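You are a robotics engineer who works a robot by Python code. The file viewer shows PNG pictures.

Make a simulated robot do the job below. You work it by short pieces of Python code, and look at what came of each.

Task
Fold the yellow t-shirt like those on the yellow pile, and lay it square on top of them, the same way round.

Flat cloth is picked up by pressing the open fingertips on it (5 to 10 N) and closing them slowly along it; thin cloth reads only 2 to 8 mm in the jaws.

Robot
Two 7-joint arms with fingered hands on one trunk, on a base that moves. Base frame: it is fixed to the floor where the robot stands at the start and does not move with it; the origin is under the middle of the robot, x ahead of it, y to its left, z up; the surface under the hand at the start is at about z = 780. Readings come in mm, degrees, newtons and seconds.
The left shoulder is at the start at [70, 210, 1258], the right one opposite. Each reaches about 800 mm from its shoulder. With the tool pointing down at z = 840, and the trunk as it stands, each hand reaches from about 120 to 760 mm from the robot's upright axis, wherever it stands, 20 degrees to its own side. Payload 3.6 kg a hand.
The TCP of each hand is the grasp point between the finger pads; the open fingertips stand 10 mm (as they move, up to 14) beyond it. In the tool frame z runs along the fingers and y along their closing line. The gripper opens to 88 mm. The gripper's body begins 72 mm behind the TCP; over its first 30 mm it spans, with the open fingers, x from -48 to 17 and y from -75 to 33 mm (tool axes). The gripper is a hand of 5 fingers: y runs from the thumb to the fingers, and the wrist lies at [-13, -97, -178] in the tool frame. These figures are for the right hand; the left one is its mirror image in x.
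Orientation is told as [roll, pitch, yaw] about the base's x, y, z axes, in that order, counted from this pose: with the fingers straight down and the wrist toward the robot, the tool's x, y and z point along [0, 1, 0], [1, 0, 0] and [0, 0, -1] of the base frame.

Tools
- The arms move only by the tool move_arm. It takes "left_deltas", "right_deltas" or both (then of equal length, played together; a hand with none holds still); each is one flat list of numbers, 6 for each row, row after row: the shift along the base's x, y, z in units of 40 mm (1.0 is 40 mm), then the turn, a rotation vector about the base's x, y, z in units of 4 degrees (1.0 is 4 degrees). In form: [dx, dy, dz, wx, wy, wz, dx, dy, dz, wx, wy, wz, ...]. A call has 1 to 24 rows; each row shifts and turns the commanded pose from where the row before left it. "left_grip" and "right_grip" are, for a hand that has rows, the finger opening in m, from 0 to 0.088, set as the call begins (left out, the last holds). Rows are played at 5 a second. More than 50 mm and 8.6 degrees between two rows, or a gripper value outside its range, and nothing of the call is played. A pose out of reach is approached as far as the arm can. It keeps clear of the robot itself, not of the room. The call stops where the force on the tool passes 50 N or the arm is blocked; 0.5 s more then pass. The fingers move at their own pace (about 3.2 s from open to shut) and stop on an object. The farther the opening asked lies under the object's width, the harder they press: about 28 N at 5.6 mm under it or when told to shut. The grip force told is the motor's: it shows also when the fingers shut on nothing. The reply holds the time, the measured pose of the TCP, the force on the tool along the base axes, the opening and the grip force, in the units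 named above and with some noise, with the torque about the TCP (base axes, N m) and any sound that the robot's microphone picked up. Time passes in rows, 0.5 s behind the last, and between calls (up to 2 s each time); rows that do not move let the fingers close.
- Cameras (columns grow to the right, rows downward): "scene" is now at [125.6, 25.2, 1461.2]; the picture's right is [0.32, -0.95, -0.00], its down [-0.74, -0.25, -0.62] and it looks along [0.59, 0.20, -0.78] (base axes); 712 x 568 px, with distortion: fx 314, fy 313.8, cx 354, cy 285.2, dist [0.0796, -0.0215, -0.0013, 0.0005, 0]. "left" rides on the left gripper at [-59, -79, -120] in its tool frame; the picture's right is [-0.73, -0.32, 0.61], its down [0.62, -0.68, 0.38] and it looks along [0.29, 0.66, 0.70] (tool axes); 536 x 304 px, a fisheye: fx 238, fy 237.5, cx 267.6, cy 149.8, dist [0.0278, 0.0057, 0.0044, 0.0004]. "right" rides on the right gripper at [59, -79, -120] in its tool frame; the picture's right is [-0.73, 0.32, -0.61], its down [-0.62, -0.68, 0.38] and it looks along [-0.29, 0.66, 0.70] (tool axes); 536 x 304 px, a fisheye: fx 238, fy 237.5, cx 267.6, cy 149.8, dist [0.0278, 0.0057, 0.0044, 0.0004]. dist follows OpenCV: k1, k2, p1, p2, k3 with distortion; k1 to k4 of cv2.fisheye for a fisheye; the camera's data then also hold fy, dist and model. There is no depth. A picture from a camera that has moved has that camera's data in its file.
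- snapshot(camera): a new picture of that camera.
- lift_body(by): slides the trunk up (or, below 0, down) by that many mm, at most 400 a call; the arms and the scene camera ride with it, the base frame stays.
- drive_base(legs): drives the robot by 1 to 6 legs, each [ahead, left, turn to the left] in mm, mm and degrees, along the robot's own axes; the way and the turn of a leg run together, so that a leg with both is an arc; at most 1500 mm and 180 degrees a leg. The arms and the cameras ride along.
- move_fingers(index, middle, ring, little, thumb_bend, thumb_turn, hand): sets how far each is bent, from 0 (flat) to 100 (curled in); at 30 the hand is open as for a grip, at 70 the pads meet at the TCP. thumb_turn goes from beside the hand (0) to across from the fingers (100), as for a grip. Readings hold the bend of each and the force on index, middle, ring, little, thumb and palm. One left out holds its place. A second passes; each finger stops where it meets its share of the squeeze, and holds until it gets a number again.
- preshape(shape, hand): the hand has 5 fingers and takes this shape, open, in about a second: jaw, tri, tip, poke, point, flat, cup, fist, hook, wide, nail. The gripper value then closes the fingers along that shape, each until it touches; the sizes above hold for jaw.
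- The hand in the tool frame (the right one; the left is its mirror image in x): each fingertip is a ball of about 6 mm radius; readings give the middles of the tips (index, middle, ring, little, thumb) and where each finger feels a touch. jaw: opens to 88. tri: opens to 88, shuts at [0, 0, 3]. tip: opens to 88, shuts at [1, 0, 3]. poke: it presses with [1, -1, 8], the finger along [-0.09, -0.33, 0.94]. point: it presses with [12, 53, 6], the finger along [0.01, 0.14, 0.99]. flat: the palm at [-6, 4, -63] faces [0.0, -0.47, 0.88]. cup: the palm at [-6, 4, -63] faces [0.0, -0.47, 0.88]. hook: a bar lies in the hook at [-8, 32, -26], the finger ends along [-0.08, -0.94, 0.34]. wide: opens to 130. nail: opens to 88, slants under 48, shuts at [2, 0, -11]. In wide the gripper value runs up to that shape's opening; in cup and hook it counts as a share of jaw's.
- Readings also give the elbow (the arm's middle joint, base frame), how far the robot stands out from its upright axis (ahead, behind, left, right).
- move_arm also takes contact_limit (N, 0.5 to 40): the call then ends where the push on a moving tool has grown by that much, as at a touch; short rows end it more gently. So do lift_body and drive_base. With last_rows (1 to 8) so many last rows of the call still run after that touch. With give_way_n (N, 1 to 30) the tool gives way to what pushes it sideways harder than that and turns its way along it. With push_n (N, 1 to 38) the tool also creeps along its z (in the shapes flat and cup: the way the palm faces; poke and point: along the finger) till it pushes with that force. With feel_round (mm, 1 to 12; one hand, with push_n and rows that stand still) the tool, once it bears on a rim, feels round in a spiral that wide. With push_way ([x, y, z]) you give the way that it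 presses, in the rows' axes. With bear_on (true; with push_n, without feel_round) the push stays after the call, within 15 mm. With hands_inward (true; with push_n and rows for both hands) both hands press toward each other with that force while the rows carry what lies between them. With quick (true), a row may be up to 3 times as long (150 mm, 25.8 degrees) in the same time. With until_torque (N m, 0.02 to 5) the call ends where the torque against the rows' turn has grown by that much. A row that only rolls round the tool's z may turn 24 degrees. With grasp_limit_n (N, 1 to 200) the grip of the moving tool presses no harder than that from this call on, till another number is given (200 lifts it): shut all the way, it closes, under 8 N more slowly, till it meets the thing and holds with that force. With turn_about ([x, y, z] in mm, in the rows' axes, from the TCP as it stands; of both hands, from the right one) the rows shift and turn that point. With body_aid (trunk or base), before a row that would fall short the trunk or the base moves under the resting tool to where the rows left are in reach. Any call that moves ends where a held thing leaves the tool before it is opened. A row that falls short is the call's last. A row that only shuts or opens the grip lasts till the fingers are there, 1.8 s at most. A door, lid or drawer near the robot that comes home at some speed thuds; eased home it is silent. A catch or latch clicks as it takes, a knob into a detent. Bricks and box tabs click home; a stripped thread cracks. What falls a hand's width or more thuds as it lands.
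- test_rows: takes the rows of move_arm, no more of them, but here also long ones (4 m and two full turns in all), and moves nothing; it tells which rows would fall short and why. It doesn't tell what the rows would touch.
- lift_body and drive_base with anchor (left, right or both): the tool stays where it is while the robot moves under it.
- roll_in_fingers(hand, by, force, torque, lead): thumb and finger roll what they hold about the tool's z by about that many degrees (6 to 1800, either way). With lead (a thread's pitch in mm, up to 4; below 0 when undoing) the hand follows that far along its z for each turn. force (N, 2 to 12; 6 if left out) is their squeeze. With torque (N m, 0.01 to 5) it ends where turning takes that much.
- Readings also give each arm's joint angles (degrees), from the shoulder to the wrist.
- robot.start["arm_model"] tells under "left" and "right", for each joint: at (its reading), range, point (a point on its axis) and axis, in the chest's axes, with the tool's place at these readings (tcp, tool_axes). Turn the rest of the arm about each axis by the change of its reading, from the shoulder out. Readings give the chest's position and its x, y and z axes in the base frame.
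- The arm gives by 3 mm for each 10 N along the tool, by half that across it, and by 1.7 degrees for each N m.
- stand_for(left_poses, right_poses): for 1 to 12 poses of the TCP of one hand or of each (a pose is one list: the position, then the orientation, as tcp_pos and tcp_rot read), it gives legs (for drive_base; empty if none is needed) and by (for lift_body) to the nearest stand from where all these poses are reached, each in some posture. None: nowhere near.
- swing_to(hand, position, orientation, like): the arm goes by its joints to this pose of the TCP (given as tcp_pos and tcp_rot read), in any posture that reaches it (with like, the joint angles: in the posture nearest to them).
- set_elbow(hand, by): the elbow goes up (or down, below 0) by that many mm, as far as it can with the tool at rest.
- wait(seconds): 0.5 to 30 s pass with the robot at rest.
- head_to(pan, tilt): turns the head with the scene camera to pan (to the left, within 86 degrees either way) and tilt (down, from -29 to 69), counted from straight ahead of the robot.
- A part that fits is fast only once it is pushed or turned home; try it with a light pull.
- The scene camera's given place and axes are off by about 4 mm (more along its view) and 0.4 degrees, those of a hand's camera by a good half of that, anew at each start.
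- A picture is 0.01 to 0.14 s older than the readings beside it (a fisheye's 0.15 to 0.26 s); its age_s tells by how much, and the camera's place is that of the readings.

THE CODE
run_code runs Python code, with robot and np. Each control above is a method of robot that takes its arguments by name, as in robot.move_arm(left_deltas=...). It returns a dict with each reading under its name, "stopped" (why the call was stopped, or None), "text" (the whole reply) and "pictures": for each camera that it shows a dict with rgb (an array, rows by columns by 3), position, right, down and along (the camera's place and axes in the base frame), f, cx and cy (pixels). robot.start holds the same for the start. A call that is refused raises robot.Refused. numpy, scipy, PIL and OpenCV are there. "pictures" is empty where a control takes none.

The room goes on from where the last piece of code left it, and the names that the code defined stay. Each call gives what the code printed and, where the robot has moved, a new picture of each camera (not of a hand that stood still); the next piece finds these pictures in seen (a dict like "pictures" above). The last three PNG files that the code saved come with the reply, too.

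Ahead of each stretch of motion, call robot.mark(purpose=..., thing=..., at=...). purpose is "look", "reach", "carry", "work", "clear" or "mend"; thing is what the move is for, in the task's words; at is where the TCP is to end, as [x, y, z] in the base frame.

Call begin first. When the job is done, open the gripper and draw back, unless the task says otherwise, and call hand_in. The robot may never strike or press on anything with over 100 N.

Request:
begin()

```text
The code runs in /workdir/runs/start0.
clock: 0.0
left_tcp_pos: [374.6, 313.9, 1032.9]
left_tcp_rot: [-0.1, 0.2, 0.0]
left_force: [0.0, 0.0, 0.0]
left_torque: [0.0, 0.0, 0.0]
left_opening: 87.7
left_gripper_force: 0.0
left_shape: jaw
left_bend: [30.0, 30.0, 30.0, 30.0, 30.0, 97.0]
left_finger forces: [0.1, 0.0, 0.0, 0.0, 0.0, 0.0]
left_fingertips: [[-4.7, 49.4, 2.2], [8.9, 50.1, 2.4], [23.2, 49.5, 0.4], [35.9, 48.0, -15.6], [0.1, -50.8, 1.5]]
left_joint angles: [-20.6, 61.8, 21.1, 144.0, 49.0, -80.9, 38.5]
left_elbow: [48.0, 486.0, 1121.0]
right_tcp_pos: [562.9, -124.2, 1105.6]
right_tcp_rot: [-0.1, 0.0, 0.0]
right_force: [0.0, 0.0, 0.0]
right_torque: [0.0, 0.0, 0.0]
right_opening: 87.7
right_gripper_force: 0.0
right_shape: jaw
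right_bend: [30.0, 30.0, 30.0, 30.0, 30.0, 97.0]
right_finger forces: [0.0, 0.0, 0.1, 0.1, 0.0, 0.0]
right_fingertips: [[4.9, 48.2, 2.7], [-9.9, 49.5, 3.0], [-22.1, 50.0, -0.5], [-35.4, 47.9, -16.0], [-0.6, -50.5, 1.2]]
right_joint angles: [107.8, 39.8, -107.5, 107.4, 65.2, -67.3, 75.1]
right_elbow: [314.0, -385.0, 1327.0]
trunk travel left (down, up): [-793.0, 147.0]
robot x, y, heading: [-1.7, 2.6, 0.1]
stands out: [630.0, 270.0, 560.0, 450.0]
chest position: [2.7, 0.8, 1257.6]
chest axes: [[1.0, 0.0, -0.0021], [0.0, 1.0, -0.0007], [0.0021, 0.0007, 1.0]]
head pan, tilt: [18.6, 51.5]
at 0 s; pictures: scene, right, left
```

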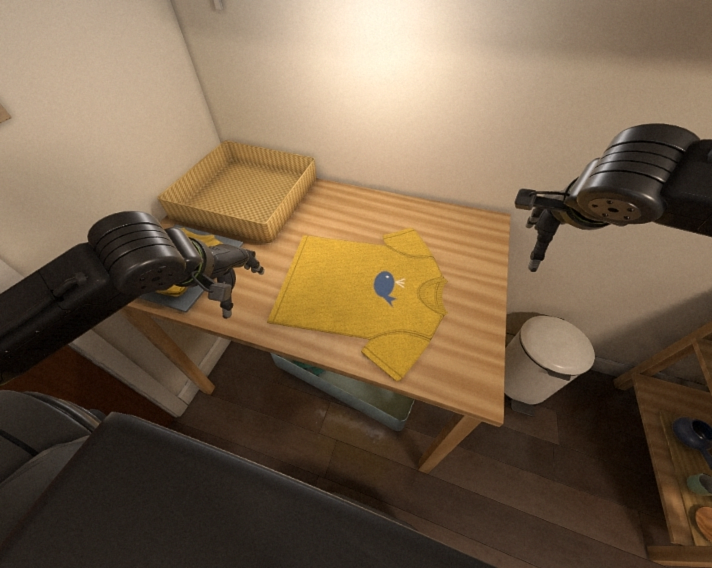

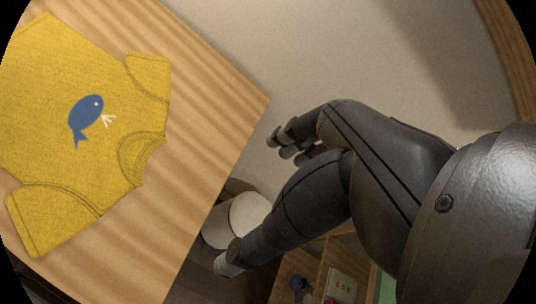

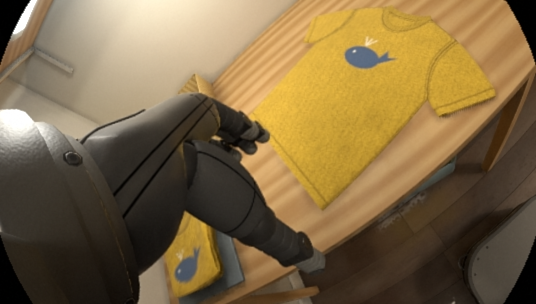

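```python
import cv2, os
from PIL import Image
print(os.getcwd())
S=robot.start
print(S.keys())
for k,v in S['pictures'].items():
    print(k,{a:b for a,b in v.items() if a!='rgb'})
def save(name,rgb,scale=1,box=None):
    im=Image.fromarray(rgb)
    if box: im=im.crop(box)
    if scale!=1: im=im.resize((int(im.width*scale),int(im.height*scale)),Image.LANCZOS)
    im.save(name)
save('a.png',S['pictures']['scene']['rgb'],3,(100,120,540,440))
save('b.png',S['pictures']['left']['rgb'],3)
print(S['arm_model'])
```

```text
/workdir/runs/start0
dict_keys(['stopped', 'text', 'clock', 'left_tcp_pos', 'left_tcp_rot', 'left_force', 'left_torque', 'left_opening', 'left_gripper_force', 'left_shape', 'left_bend', 'left_finger forces', 'left_fingertips', 'left_joint angles', 'left_elbow', 'right_tcp_pos', 'right_tcp_rot', 'right_force', 'right_torque', 'right_opening', 'right_gripper_force', 'right_shape', 'right_bend', 'right_finger forces', 'right_fingertips', 'right_joint angles', 'right_elbow', 'trunk travel left (down, up)', 'robot x, y, heading', 'stands out', 'chest position', 'chest axes', 'head pan, tilt', 'pictures', 'arm_model'])
scene {'position': array([ 125.6,   25.2, 1461.2]), 'right': array([ 3.183e-01, -9.480e-01, -1.000e-04]), 'down': array([-0.7429, -0.2493, -0.6213]), 'along': array([ 0.5889,  0.1978, -0.7836]), 'f': 314.0, 'cx': 354.0, 'cy': 285.2, 'fy': 313.8, 'dist': array([ 0.0796, -0.0215, -0.0013,  0.0005,  0.    ]), 'model': 'radial', 'age_s': 0.021}
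right {'position': array([ 484.2,  -65.1, 1225.5]), 'right': array([ 0.3223, -0.7258,  0.6077]), 'down': array([-0.6816, -0.6235, -0.3831]), 'along': array([ 0.657 , -0.2907, -0.6956]), 'f': 238.0, 'cx': 267.6, 'cy': 149.8, 'fy': 237.5, 'dist': array([0.0278, 0.0057, 0.0044, 0.0004]), 'model': 'fisheye', 'age_s': 0.174}
left {'position': array([ 296. ,  254.9, 1153.8]), 'right': array([-0.3234, -0.7272, -0.6056]), 'down': array([-0.6828,  0.6224, -0.3826]), 'along': array([ 0.6551,  0.2897, -0.6978]), 'f': 238.0, 'cx': 267.6, 'cy': 149.8, 'fy': 237.5, 'dist': array([0.0278, 0.0057, 0.0044, 0.0004]), 'model': 'fisheye', 'age_s': 0.178}
{'left': {'at': [-20.61, 61.84, 21.13, 144.05, 49.02, -80.93, 38.5], 'range': [[-66.0, 170.0], [-23.0, 147.0], [-147.0, 147.0], [2.0, 144.0], [-164.0, 164.0], [-81.0, 81.0], [-172.0, 172.0]], 'point': [[67.3, 141.5, 0.4], [67.3, 209.5, 0.4], [52.1, 290.6, -40.2], [45.3, 485.0, -135.9], [132.0, 446.8, -112.3], [273.0, 325.2, -44.9], [306.2, 325.2, -88.8]], 'axis': [[0.0, -1.0, -0.0007], [0.9367, 0.0002, -0.3501], [0.1652, -0.8819, 0.4415], [0.0498, -0.4396, -0.8968], [-0.712, 0.614, -0.3406], [-0.4961, -0.7832, -0.3748], [-0.6029, 0.0, 0.7978]], 'slides': [False, False, False, False, False, False, False], 'tcp': [370.2, 312.6, -222.6], 'tool_axes': [[-0.0007, 1.0, -0.0006], [1.0, 0.0007, 0.0013], [0.0013, -0.0006, -1.0]]}, 'right': {'at': [107.82, 39.81, -107.49, 107.43, 65.15, -67.28, 75.06], 'range': [[-66.0, 170.0], [-23.0, 147.0], [-147.0, 147.0], [2.0, 144.0], [-164.0, 164.0], [-81.0, 81.0], [-172.0, 172.0]], 'point': [[67.3, -143.2, 0.2], [67.3, -211.1, 0.2], [134.6, -270.0, 21.9], [311.1, -386.2, 69.8], [376.8, -314.6, 60.2], [460.7, -138.2, 27.8], [493.9, -138.2, -16.0]], 'axis': [[0.0, -1.0, -0.0007], [0.3081, 0.0006, -0.9514], [0.7308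, -0.6404, 0.2362], [-0.1107, 0.2303, 0.9668], [0.4236, 0.8909, -0.1637], [0.7693, -0.2584, 0.5843], [0.6048, -0.0005, -0.7964]], 'slides': [False, False, False, False, False, False, False], 'tcp': [558.2, -125.6, -149.6], 'tool_axes': [[0.0007, 1.0, 0.0], [1.0, -0.0007, 0.0037], [0.0037, 0.0, -1.0]]}}
at 0 s; pictures: a.png, b.png
```

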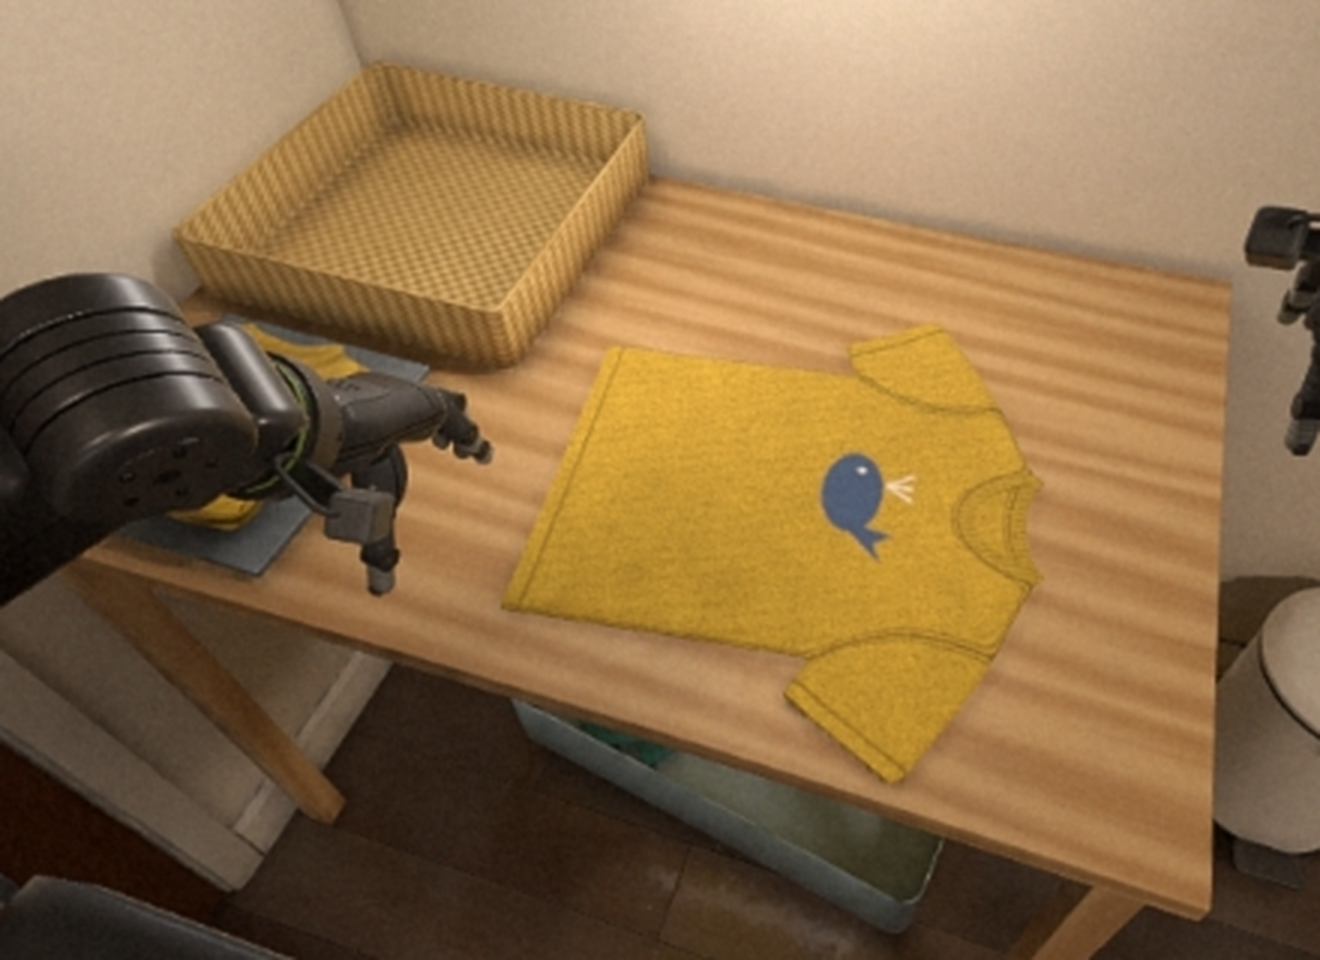

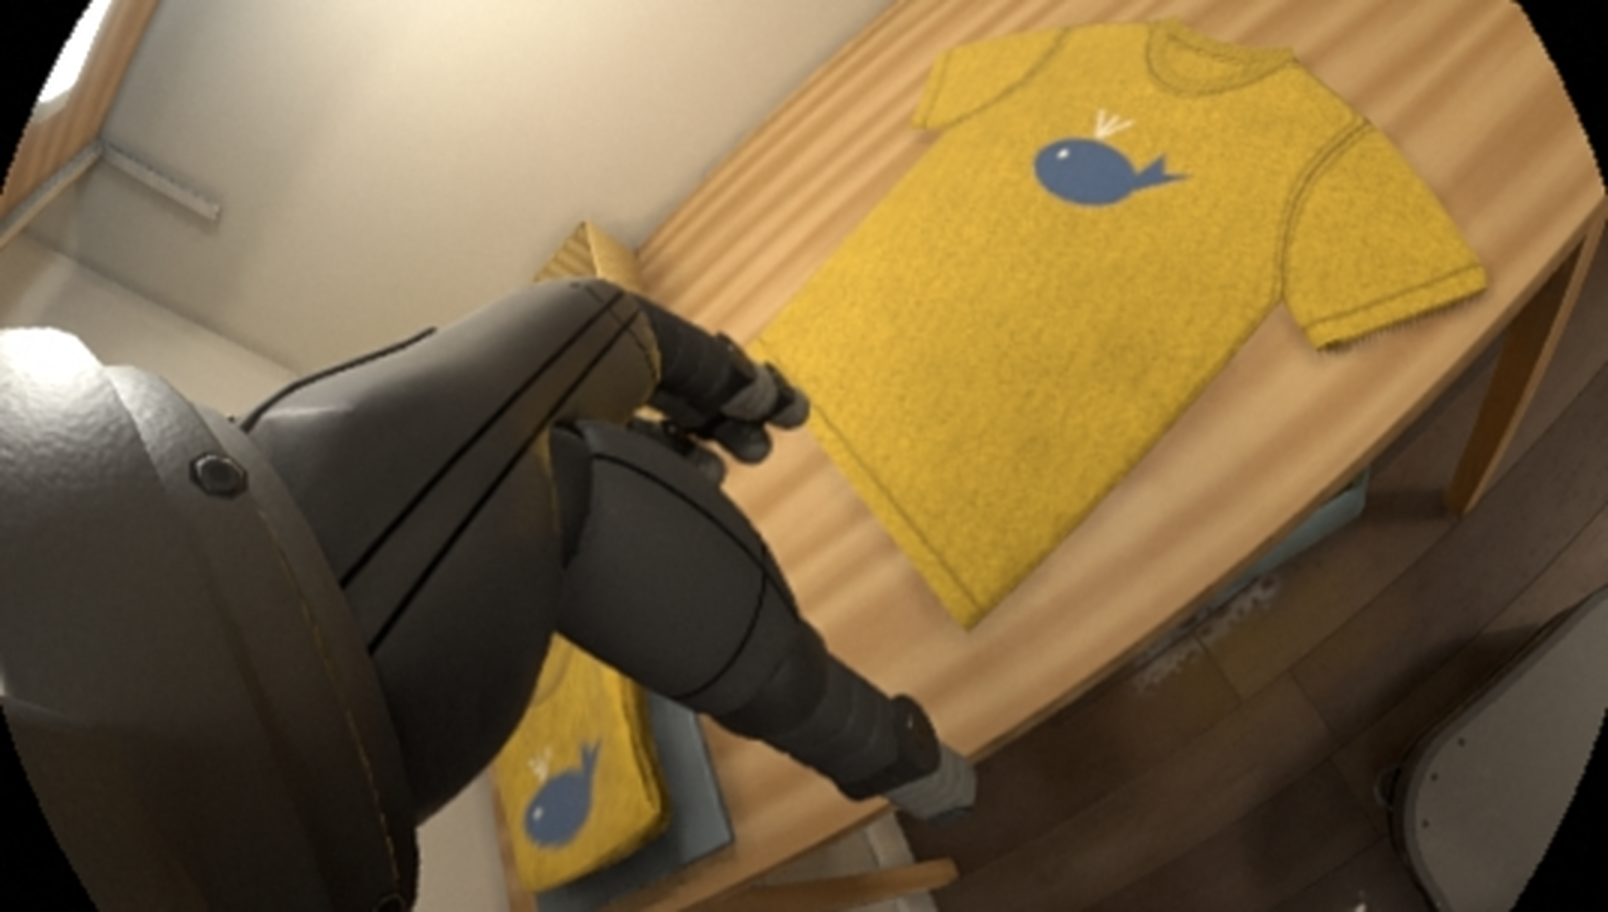

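```python
def proj(c,P):
    P=np.asarray(P,float); d=P-np.array(c['position'])
    X=d@np.array(c['right']);Y=d@np.array(c['down']);Z=d@np.array(c['along'])
    k=c['dist']
    if c['model']=='fisheye':
        r=np.hypot(X,Y); th=np.arctan2(r,Z)
        td=th*(1+k[0]*th**2+k[1]*th**4+k[2]*th**6+k[3]*th**8)
        s=td/np.maximum(r,1e-9)
        u=c['f']*X*s+c['cx']; v=c['fy']*Y*s+c['cy']
        bad=th>1.5
    else:
        x=X/Z;y=Y/Z;r2=x*x+y*y
        rad=1+k[0]*r2+k[1]*r2**2+k[4]*r2**3
        xd=x*rad+2*k[2]*x*y+k[3]*(r2+2*x*x); yd=y*rad+k[2]*(r2+2*y*y)+2*k[3]*x*y
        u=c['f']*xd+c['cx'];v=c['fy']*yd+c['cy']
        bad=(Z<=0)|(r2>2.6)
    u=np.where(bad,-1e4,u);v=np.where(bad,-1e4,v)
    return np.stack([u,v],-1)
def ray(c,u,v):
    K=np.array([[c['f'],0,c['cx']],[0,c['fy'],c['cy']],[0,0,1.]])
    p=np.array([[[u,v]]],float)
    if c['model']=='fisheye': n=cv2.fisheye.undistortPoints(p,K,np.array(c['dist'],float))[0,0]
    else: n=cv2.undistortPoints(p,K,np.array(c['dist'],float))[0,0]
    d=n[0]*np.array(c['right'])+n[1]*np.array(c['down'])+np.array(c['along'])
    return d/np.linalg.norm(d)
def onz(c,u,v,z=780):
    d=ray(c,u,v);p=np.array(c['position']);return p+d*(z-p[2])/d[2]
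def tri(obs):
    A=np.zeros((3,3));b=np.zeros(3)
    for c,u,v in obs:
        d=ray(c,u,v);M=np.eye(3)-np.outer(d,d);A+=M;b+=M@np.array(c['position'])
    P=np.linalg.solve(A,b)
    return P,[np.round(proj(c,P)-[u,v],1) for c,u,v in obs]
def top(c,z=780,xr=(250,950),yr=(-200,900),s=1.2,grid=50,name=None):
    # picture: up = +x, left = +y
    H=int((xr[1]-xr[0])*s);W=int((yr[1]-yr[0])*s)
    xs=xr[1]-(np.arange(H)+.5)/s; ys=yr[1]-(np.arange(W)+.5)/s
    X,Y=np.meshgrid(xs,ys,indexing='ij')
    uv=proj(c,np.stack([X,Y,np.full_like(X,z)],-1)).astype(np.float32)
    im=cv2.remap(c['rgb'],uv[...,0],uv[...,1],cv2.INTER_CUBIC)
    im=np.ascontiguousarray(im)
    if grid:
        ov=im.copy()
        for x in range(int(np.ceil(xr[0]/grid))*grid,int(xr[1])+1,grid):
            r=int((xr[1]-x)*s);cv2.line(ov,(0,r),(W,r),(0,255,255),1)
        for y in range(int(np.ceil(yr[0]/grid))*grid,int(yr[1])+1,grid):
            q=int((yr[1]-y)*s);cv2.line(ov,(q,0),(q,H),(0,255,255),1)
        im=cv2.addWeighted(ov,.25,im,.75,0)
        for x in range(int(np.ceil(xr[0]/grid))*grid,int(xr[1])+1,grid):
            r=int((xr[1]-x)*s);cv2.putText(im,str(x),(2,r-2),0,.42,(255,255,255),1,cv2.LINE_AA)
        for y in range(int(np.ceil(yr[0]/grid))*grid,int(yr[1])+1,grid):
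            q=int((yr[1]-y)*s);cv2.putText(im,str(y),(q+2,H-4),0,.42,(255,255,255),1,cv2.LINE_AA)
    if name: Image.fromarray(im).save(name)
    return im
P0=S['pictures']
top(P0['scene'],name='a.png');top(P0['left'],name='b.png');top(P0['right'],name='c.png');
```

```text
at 0 s; pictures: a.png, b.png, c.png
```

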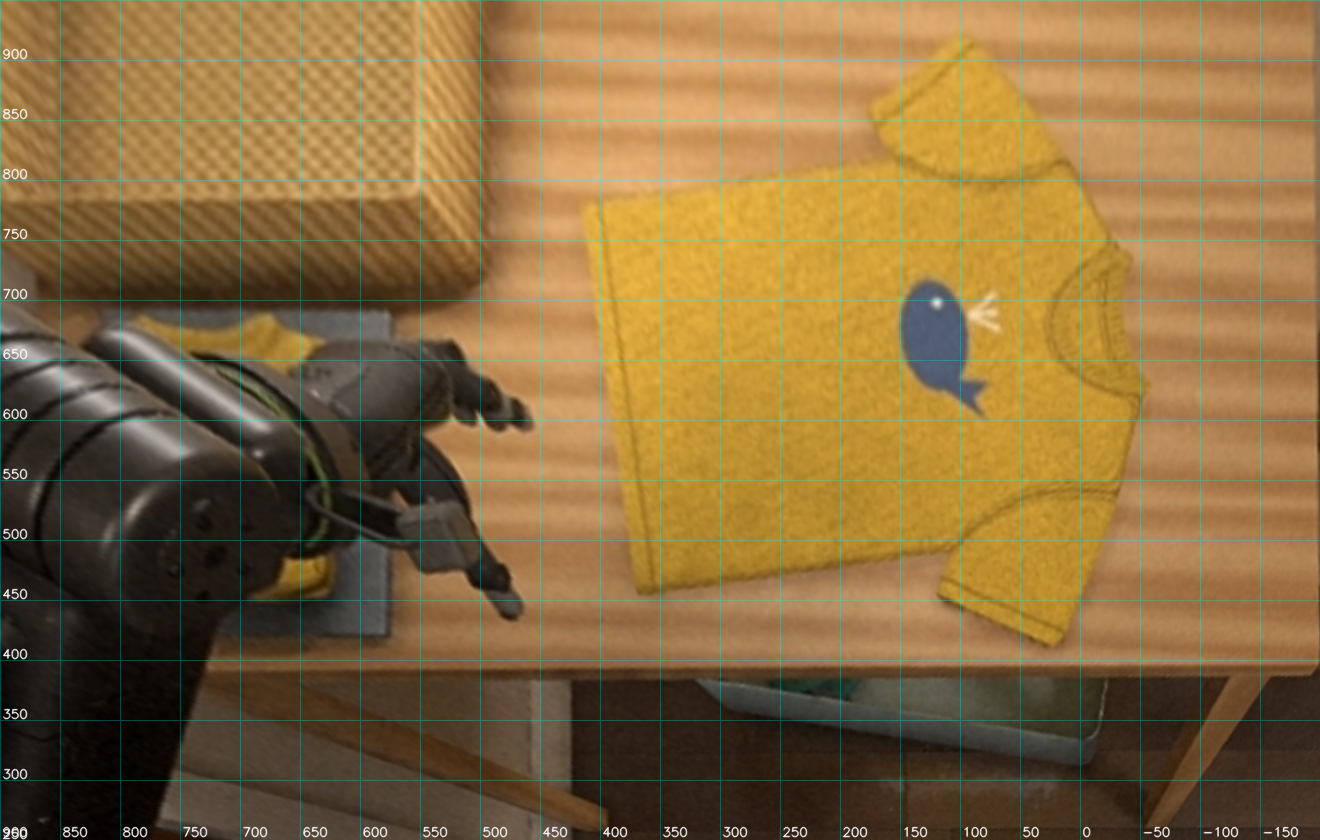

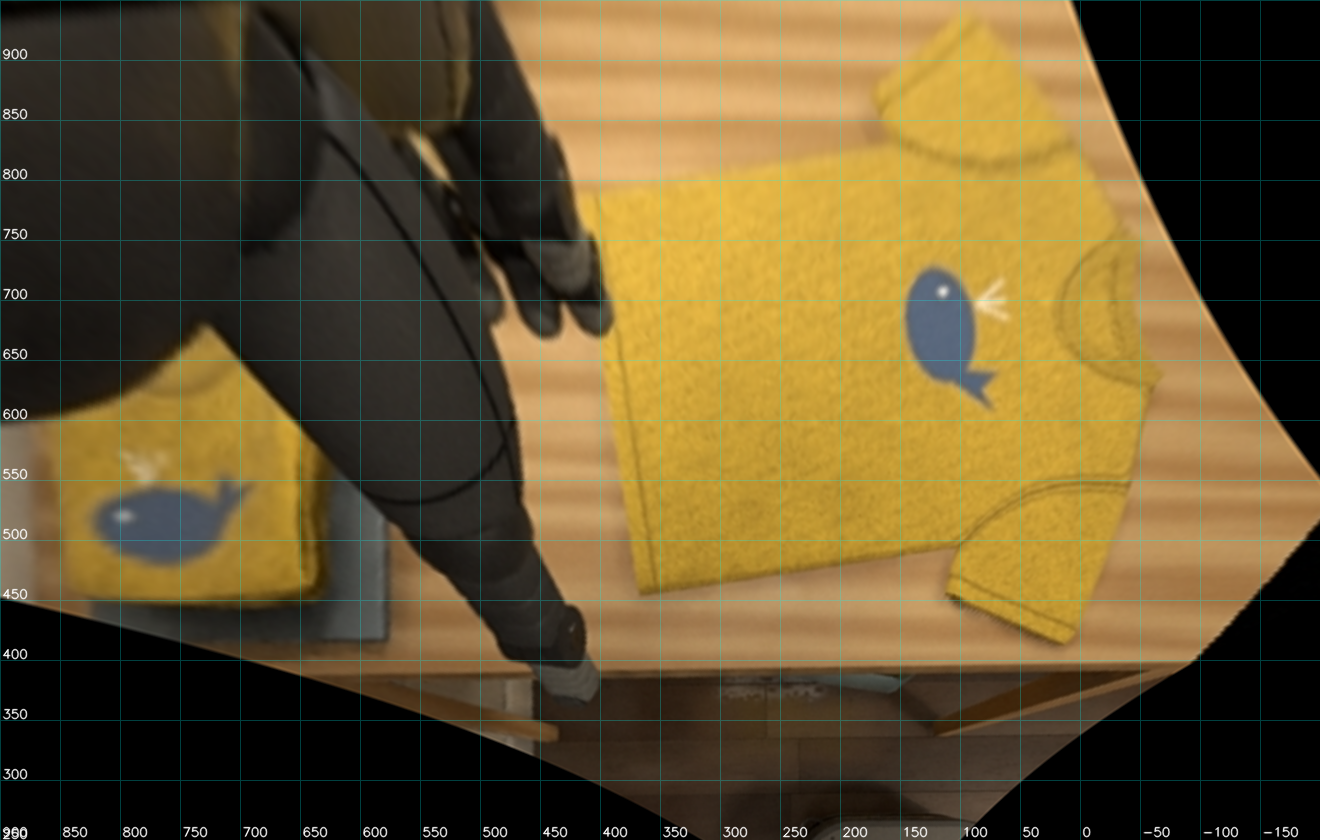

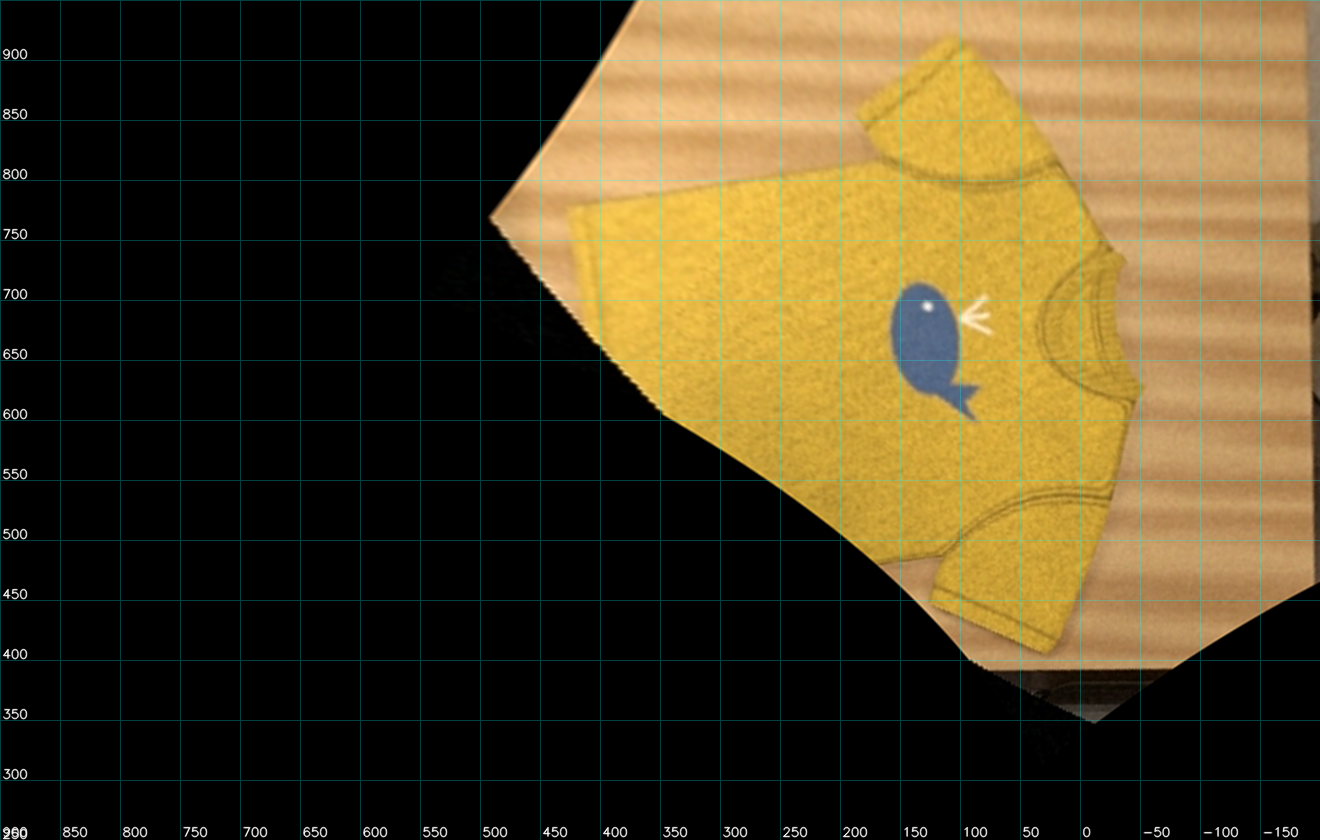

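```python
def avg_snap(cam,n=6):
    cs=[robot.snapshot(camera=cam)['pictures'][cam] for _ in range(n)]
    c=dict(cs[-1]); c['rgb']=np.mean([k['rgb'].astype(float) for k in cs],0).round().astype(np.uint8); return c
A={k:avg_snap(k) for k in ['scene','left','right']}
def whale(c,z,xr,yr):
    s=2
    im=top(c,z,xr,yr,s,grid=0).astype(int)
    m=((im[...,2]-im[...,0])>-25)&(im[...,2]>60)&(im[...,0]<140)
    n,l,st,ce=cv2.connectedComponentsWithStats(m.astype(np.uint8))
    i=1+np.argmax(st[1:,4])
    return np.round([xr[1]-(ce[i][1]+.5)/s,yr[1]-(ce[i][0]+.5)/s,st[i,4]/s/s,st[i,2]/s,st[i,3]/s],1)
for z in [780,784,788,792]:
    print(z,[whale(A[k],z,(580,750),(50,190)).tolist() for k in A])
for z in [800,810,820,830,840]:
    print(z,whale(A['left'],z,(455,560),(620,830)))
top(A['left'],820,(380,720),(520,880),3,name='a.png');top(A['scene'],820,(380,720),(520,880),3,name='b.png')
save('c.png',A['left']['rgb'],8,(140,190,270,304))
```

```text
780 [[665.7, 119.1, 3955.0, 64.5, 102.0], [674.1, 113.9, 4264.0, 68.5, 105.5], [662.3, 126.3, 4332.8, 69.5, 108.5]]
784 [[662.5, 118.6, 3910.2, 64.0, 102.0], [670.1, 115.4, 4175.8, 68.0, 104.5], [660.7, 124.6, 4255.5, 69.0, 107.5]]
788 [[659.4, 118.0, 3861.2, 64.0, 101.5], [666.0, 116.9, 4083.0, 67.5, 103.5], [659.1, 122.9, 4181.8, 68.5, 106.5]]
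792 [[656.2, 117.4, 3815.8, 63.0, 100.5], [662.0, 118.4, 3997.0, 66.5, 102.5], [657.5, 121.1, 4101.0, 68.0, 106.0]]
800 [ 502.   735.1 4570.5  111.5   61. ]
810 [ 496.2  721.5 4313.5  108.5   59.5]
820 [ 490.4  707.9 4065.2  105.5   58. ]
830 [ 484.5  694.4 3828.2  102.5   55.5]
840 [ 479.3  680.8 3516.2   99.5   50.5]
at 0 s; pictures: a.png, b.png, c.png
```

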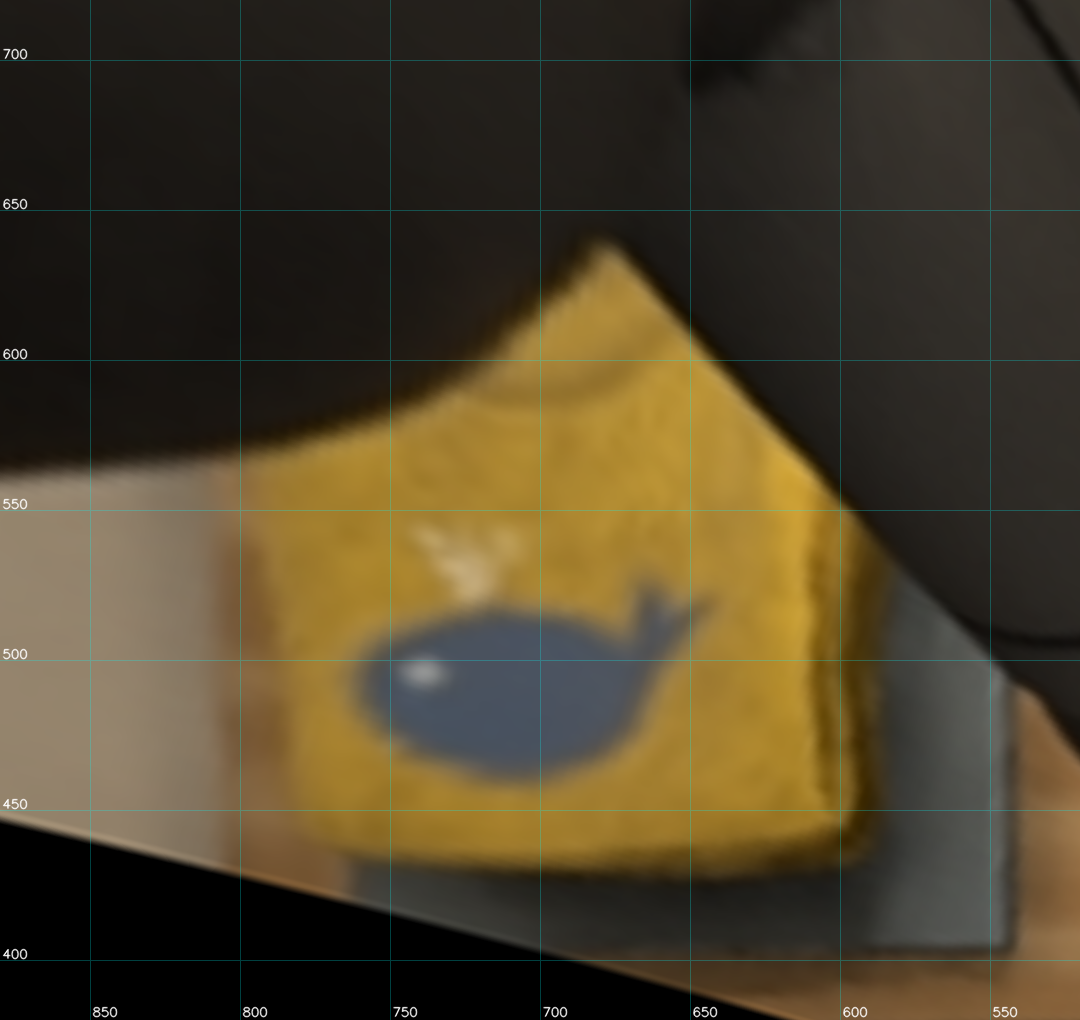

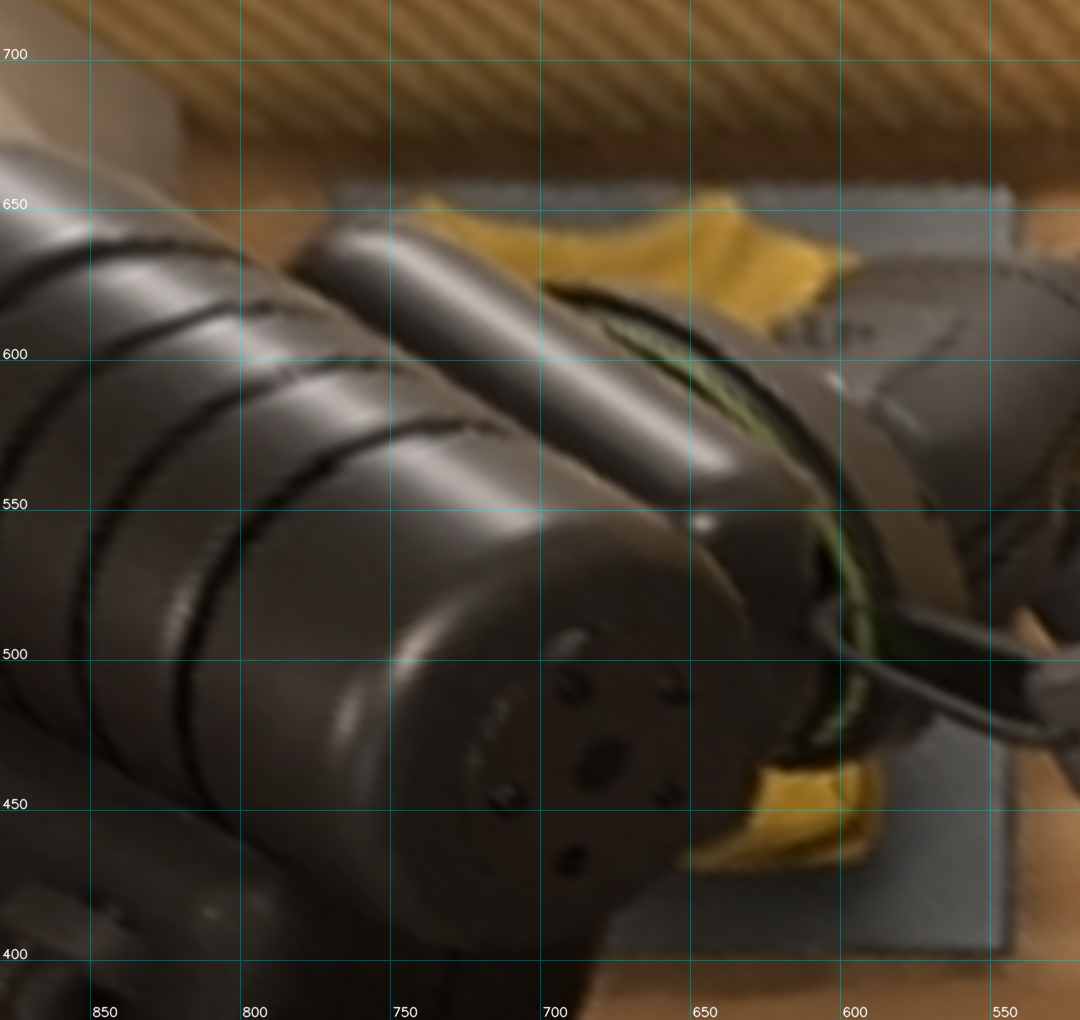

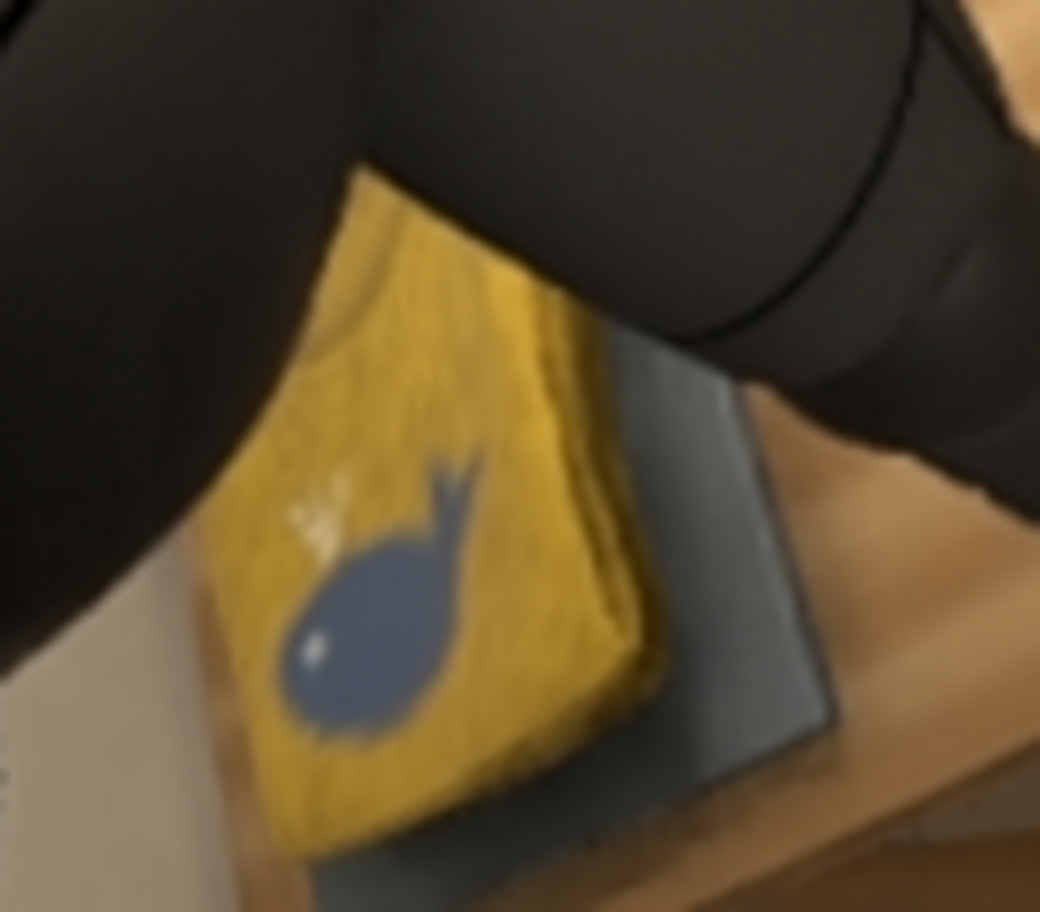

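```python
sc=A['scene']
for n,(u,v,z) in dict(base1=(178,416,0),base2=(228,345,0),tblFR=(503,420,783),tblBR=(510,215,783),tblB=(318,180,783),leg=(213,392,0),legR=(424,472,0),tub1=(403,430,0),tub1t=(405,421,120),tub2t=(272,355,120)).items():
    print(n,onz(sc,u,v,z).round())
top(A['scene'],788,(380,950),(-100,460),2,name='a.png');top(A['right'],788,(380,950),(-100,460),2,name='b.png')
top(A['scene'],0,(-300,1400),(-900,1300),.55,grid=100,name='c.png');
```

```text
base1 [288. 890.   0.]
base2 [650. 879.   0.]
tblFR [ 402. -199.  783.]
tblBR [1074. -193.  783.]
tblB [1064.  481.  783.]
leg [422. 809.   0.]
legR [ 415. -170.    0.]
tub1 [537. -58.   0.]
tub1t [538. -52. 120.]
tub2t [624. 591. 120.]
at 0 s; pictures: a.png, b.png, c.png
```

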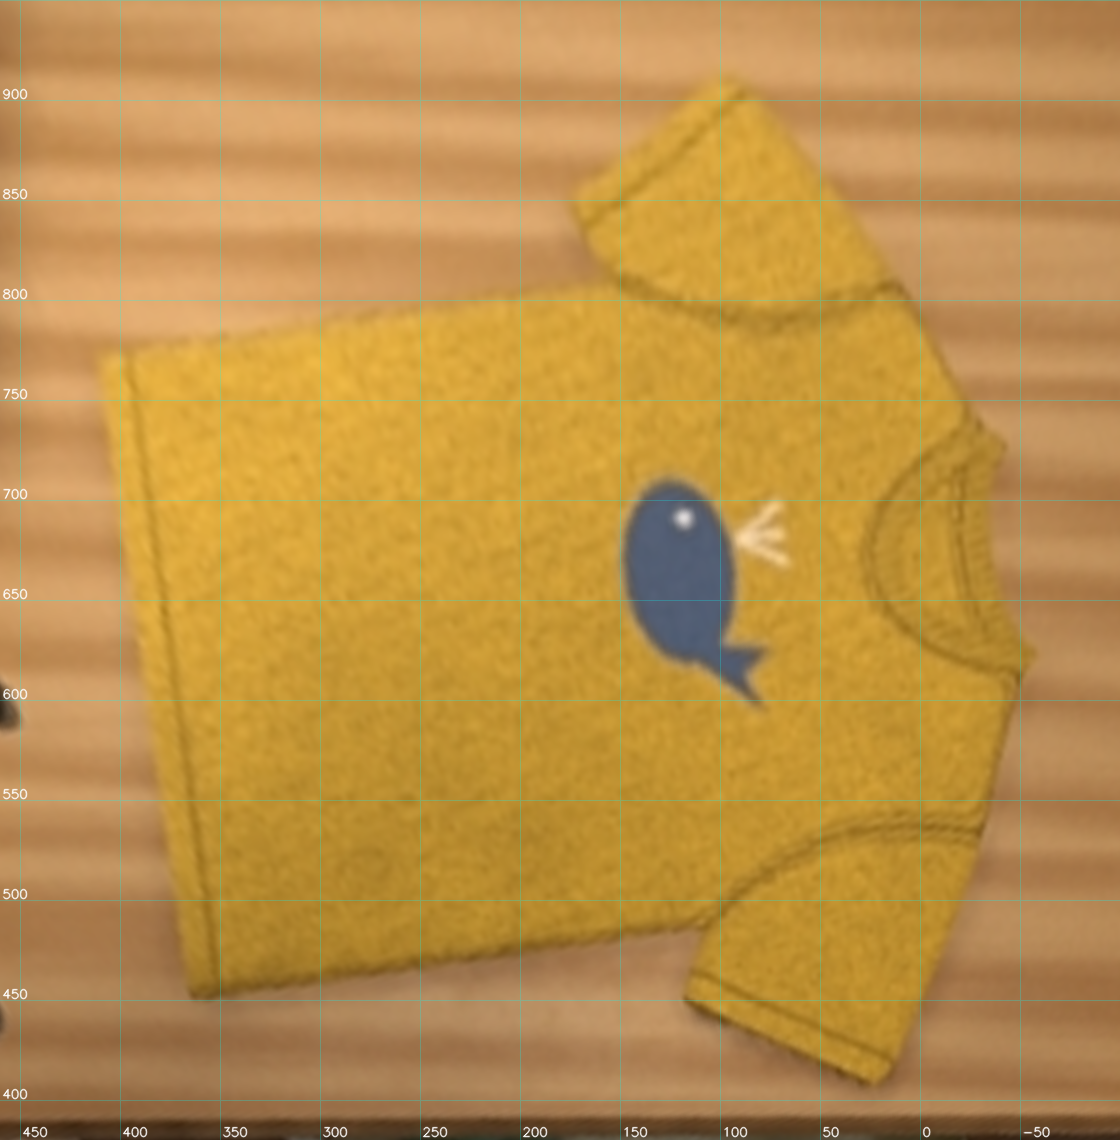

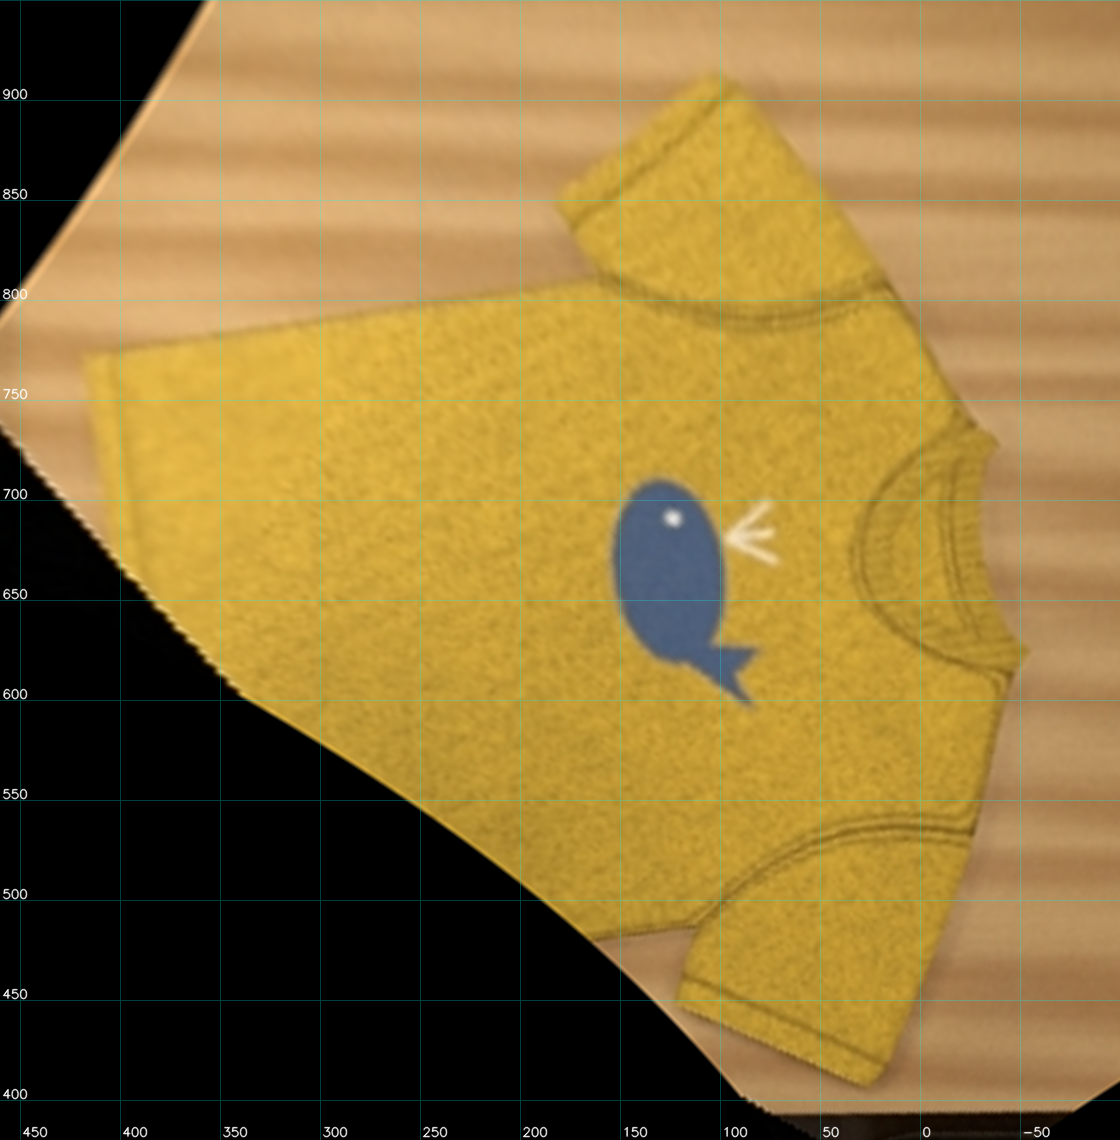

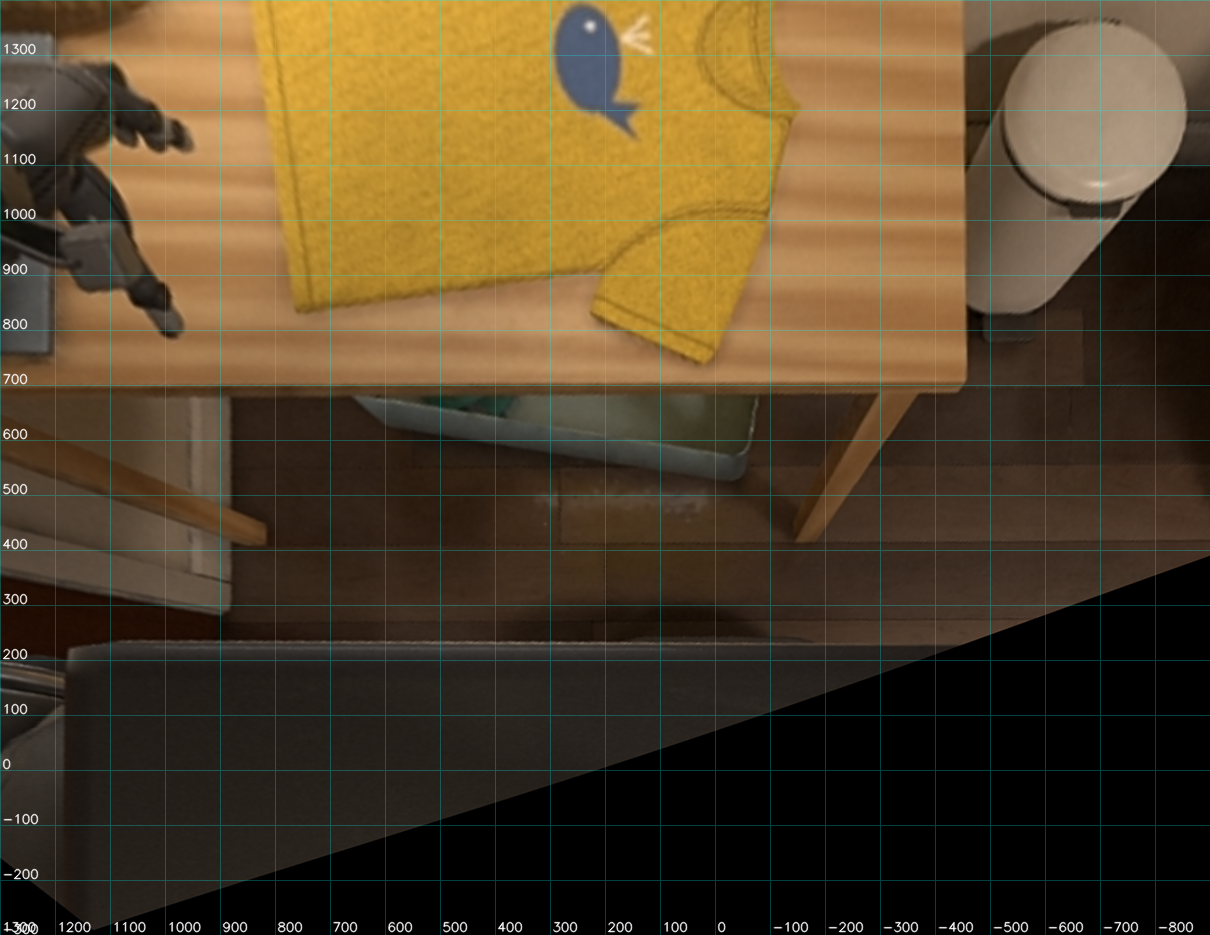

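```python
from scipy.spatial.transform import Rotation as Rot, Slerp
from scipy.optimize import least_squares
from scipy.interpolate import PchipInterpolator
R0=np.array([[0,1,0],[1,0,0],[0,0,-1.]]).T
def RR(rpy): return Rot.from_euler('xyz',rpy,degrees=True)
last=S
def keep(r,show=True):
    global last
    last=r
    if show: brief(r)
    return r
def brief(r):
    print('t',r.get('clock'),'stopped:',r['stopped'],'base',r.get('robot x, y, heading'),'chest',r.get('chest position'))
    for h in ['left','right']:
        if h+'_tcp_pos' in r:
            print(' ',h,r[h+'_tcp_pos'],r[h+'_tcp_rot'],'F',r[h+'_force'],'open',r[h+'_opening'],'gf',r[h+'_gripper_force'],'ff',r[h+'_finger forces'],'elb',r[h+'_elbow'],'q',r[h+'_joint angles'])
def pose(h,r=None):
    r=r or last
    return np.array(list(r[h+'_tcp_pos'])+list(r[h+'_tcp_rot']),float)
def to_rows(p0,poses):
    out=[];p=np.array(p0,float)
    for q in poses:
        q=np.array(q,float)
        w=(RR(q[3:])*RR(p[3:]).inv()).as_rotvec(degrees=True)
        out+=list((q[:3]-p[:3])/40)+list(w/4);p=q
    return [float(round(x,4)) for x in out]
def ease(t): return .5-.5*np.cos(np.pi*t)
def path(way,n,ts=None,e=.7):
    way=np.array(way,float)
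    if ts is None: ts=np.linspace(0,1,len(way))
    f=PchipInterpolator(ts,way,axis=0)
    t=np.arange(1,n+1)/n
    return f(e*ease(t)+(1-e)*t)
def maxstep(rows):
    a=np.array(rows).reshape(-1,6);return round(np.linalg.norm(a[:,:3],axis=1).max()*40,1),round(np.linalg.norm(a[:,3:],axis=1).max()*4,1)
AM=S['arm_model']
def fk(h,q):
    m=AM[h];R=np.eye(3);t=np.zeros(3);pts=[]
    for i in range(7):
        p=np.array(m['point'][i]);a=np.array(m['axis'][i]);a=a/np.linalg.norm(a)
        pts.append(R@p+t)
        Ri=Rot.from_rotvec(a*np.radians(q[i]-m['at'][i])).as_matrix()
        t=R@(p-Ri@p)+t;R=R@Ri
    return R@np.array(m['tcp'])+t,R@np.array(m['tool_axes']).T,np.array(pts)
def ik(h,ps,base,q0,w0=.02):
    # base=(x,y,heading,chest z)
    Rb=Rot.from_euler('z',base[2],degrees=True).as_matrix();tb=np.array([base[0],base[1],base[3]])+Rb@[4.4,-1.8,0]
    p=Rb.T@(np.array(ps[:3])-tb);Rt=Rb.T@RR(ps[3:]).as_matrix()@R0
    rg=np.array(AM[h]['range']);q0=np.clip(q0,rg[:,0]+.6,rg[:,1]-.6)
    mid=rg.mean(1);half=(rg[:,1]-rg[:,0])/2
    def f(q):
        a,R,_=fk(h,q)
        return np.r_[a-p,Rot.from_matrix(R@Rt.T).as_rotvec(degrees=True)*3,w0*(q-q0),1.0*((q-mid)/half)**4]
    s=least_squares(f,q0,bounds=(rg[:,0]+.5,rg[:,1]-.5))
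    a,R,pts=fk(h,s.x)
    return s.x,np.linalg.norm(s.fun[:3]),np.linalg.norm(s.fun[3:6])/3,(Rb@pts.T).T+tb
O=np.array([613,391.5]);ang=8.1
U=np.array([np.cos(np.radians(ang)),np.sin(np.radians(ang))]);V=np.array([U[1],-U[0]])
gL=O+90*U+28*V;gR=O+90*U+390*V
print(gL,gR)
Lp=[[*gL,795,0,0,8],[770,360,1160,0,-25,0],[450,360,815,0,-30,0]]
Rp=[[*gR,795,0,0,8],[770,-2,1160,0,-25,0],[450,-2,815,0,-30,0]]
print(robot.stand_for(left_poses=Lp,right_poses=Rp))
for h,PP in [('left',Lp),('right',Rp)]:
    q=np.array(AM[h]['at'])
    for p in PP:
        q,e,ea,pts=ik(h,p,(90,180,0,1258),q);print(h,np.round(p),q.round(),round(e,1),round(ea,1),pts[3].round())
```

```text
[706.04736369 376.46044846] [757.05360965  18.07188436]
{'stopped': None, 'text': 'legs: [[225.0, 75.0, 0.0]]\nby: 0.0', 'legs': [[225.0, 75.0, 0.0]], 'by': 0.0, 'pictures': {}}
left [706. 376. 795.   0.   0.   8.] [ 28.  13. -24.  67.   4. -56.  29.] 0.0 0.0 [ 326.  445. 1004.]
left [ 770  360 1160    0  -25    0] [ 53.  23. -27.  95.  16. -77.  28.] 0.0 0.0 [ 407.  494. 1105.]
left [450 360 815   0 -30   0] [-12.  48. -52. 118. -57. -55.  96.] 0.0 0.0 [ 132.  599. 1036.]
right [757.  18. 795.   0.   0.   8.] [  67.   17. -110.   43.   62.  -24.   46.] 0.0 0.0 [ 435.  -99. 1133.]
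right [ 770   -2 1160    0  -25    0] [ 95.  44. -94.  95.  38. -56.  70.] 0.0 0.0 [ 403. -224. 1279.]
right [450  -2 815   0 -30   0] [  28.   53. -102.  118.  -49.  -78.  114.] 0.0 0.0 [ 255. -262. 1075.]
at 0 s; pictures: scene
```

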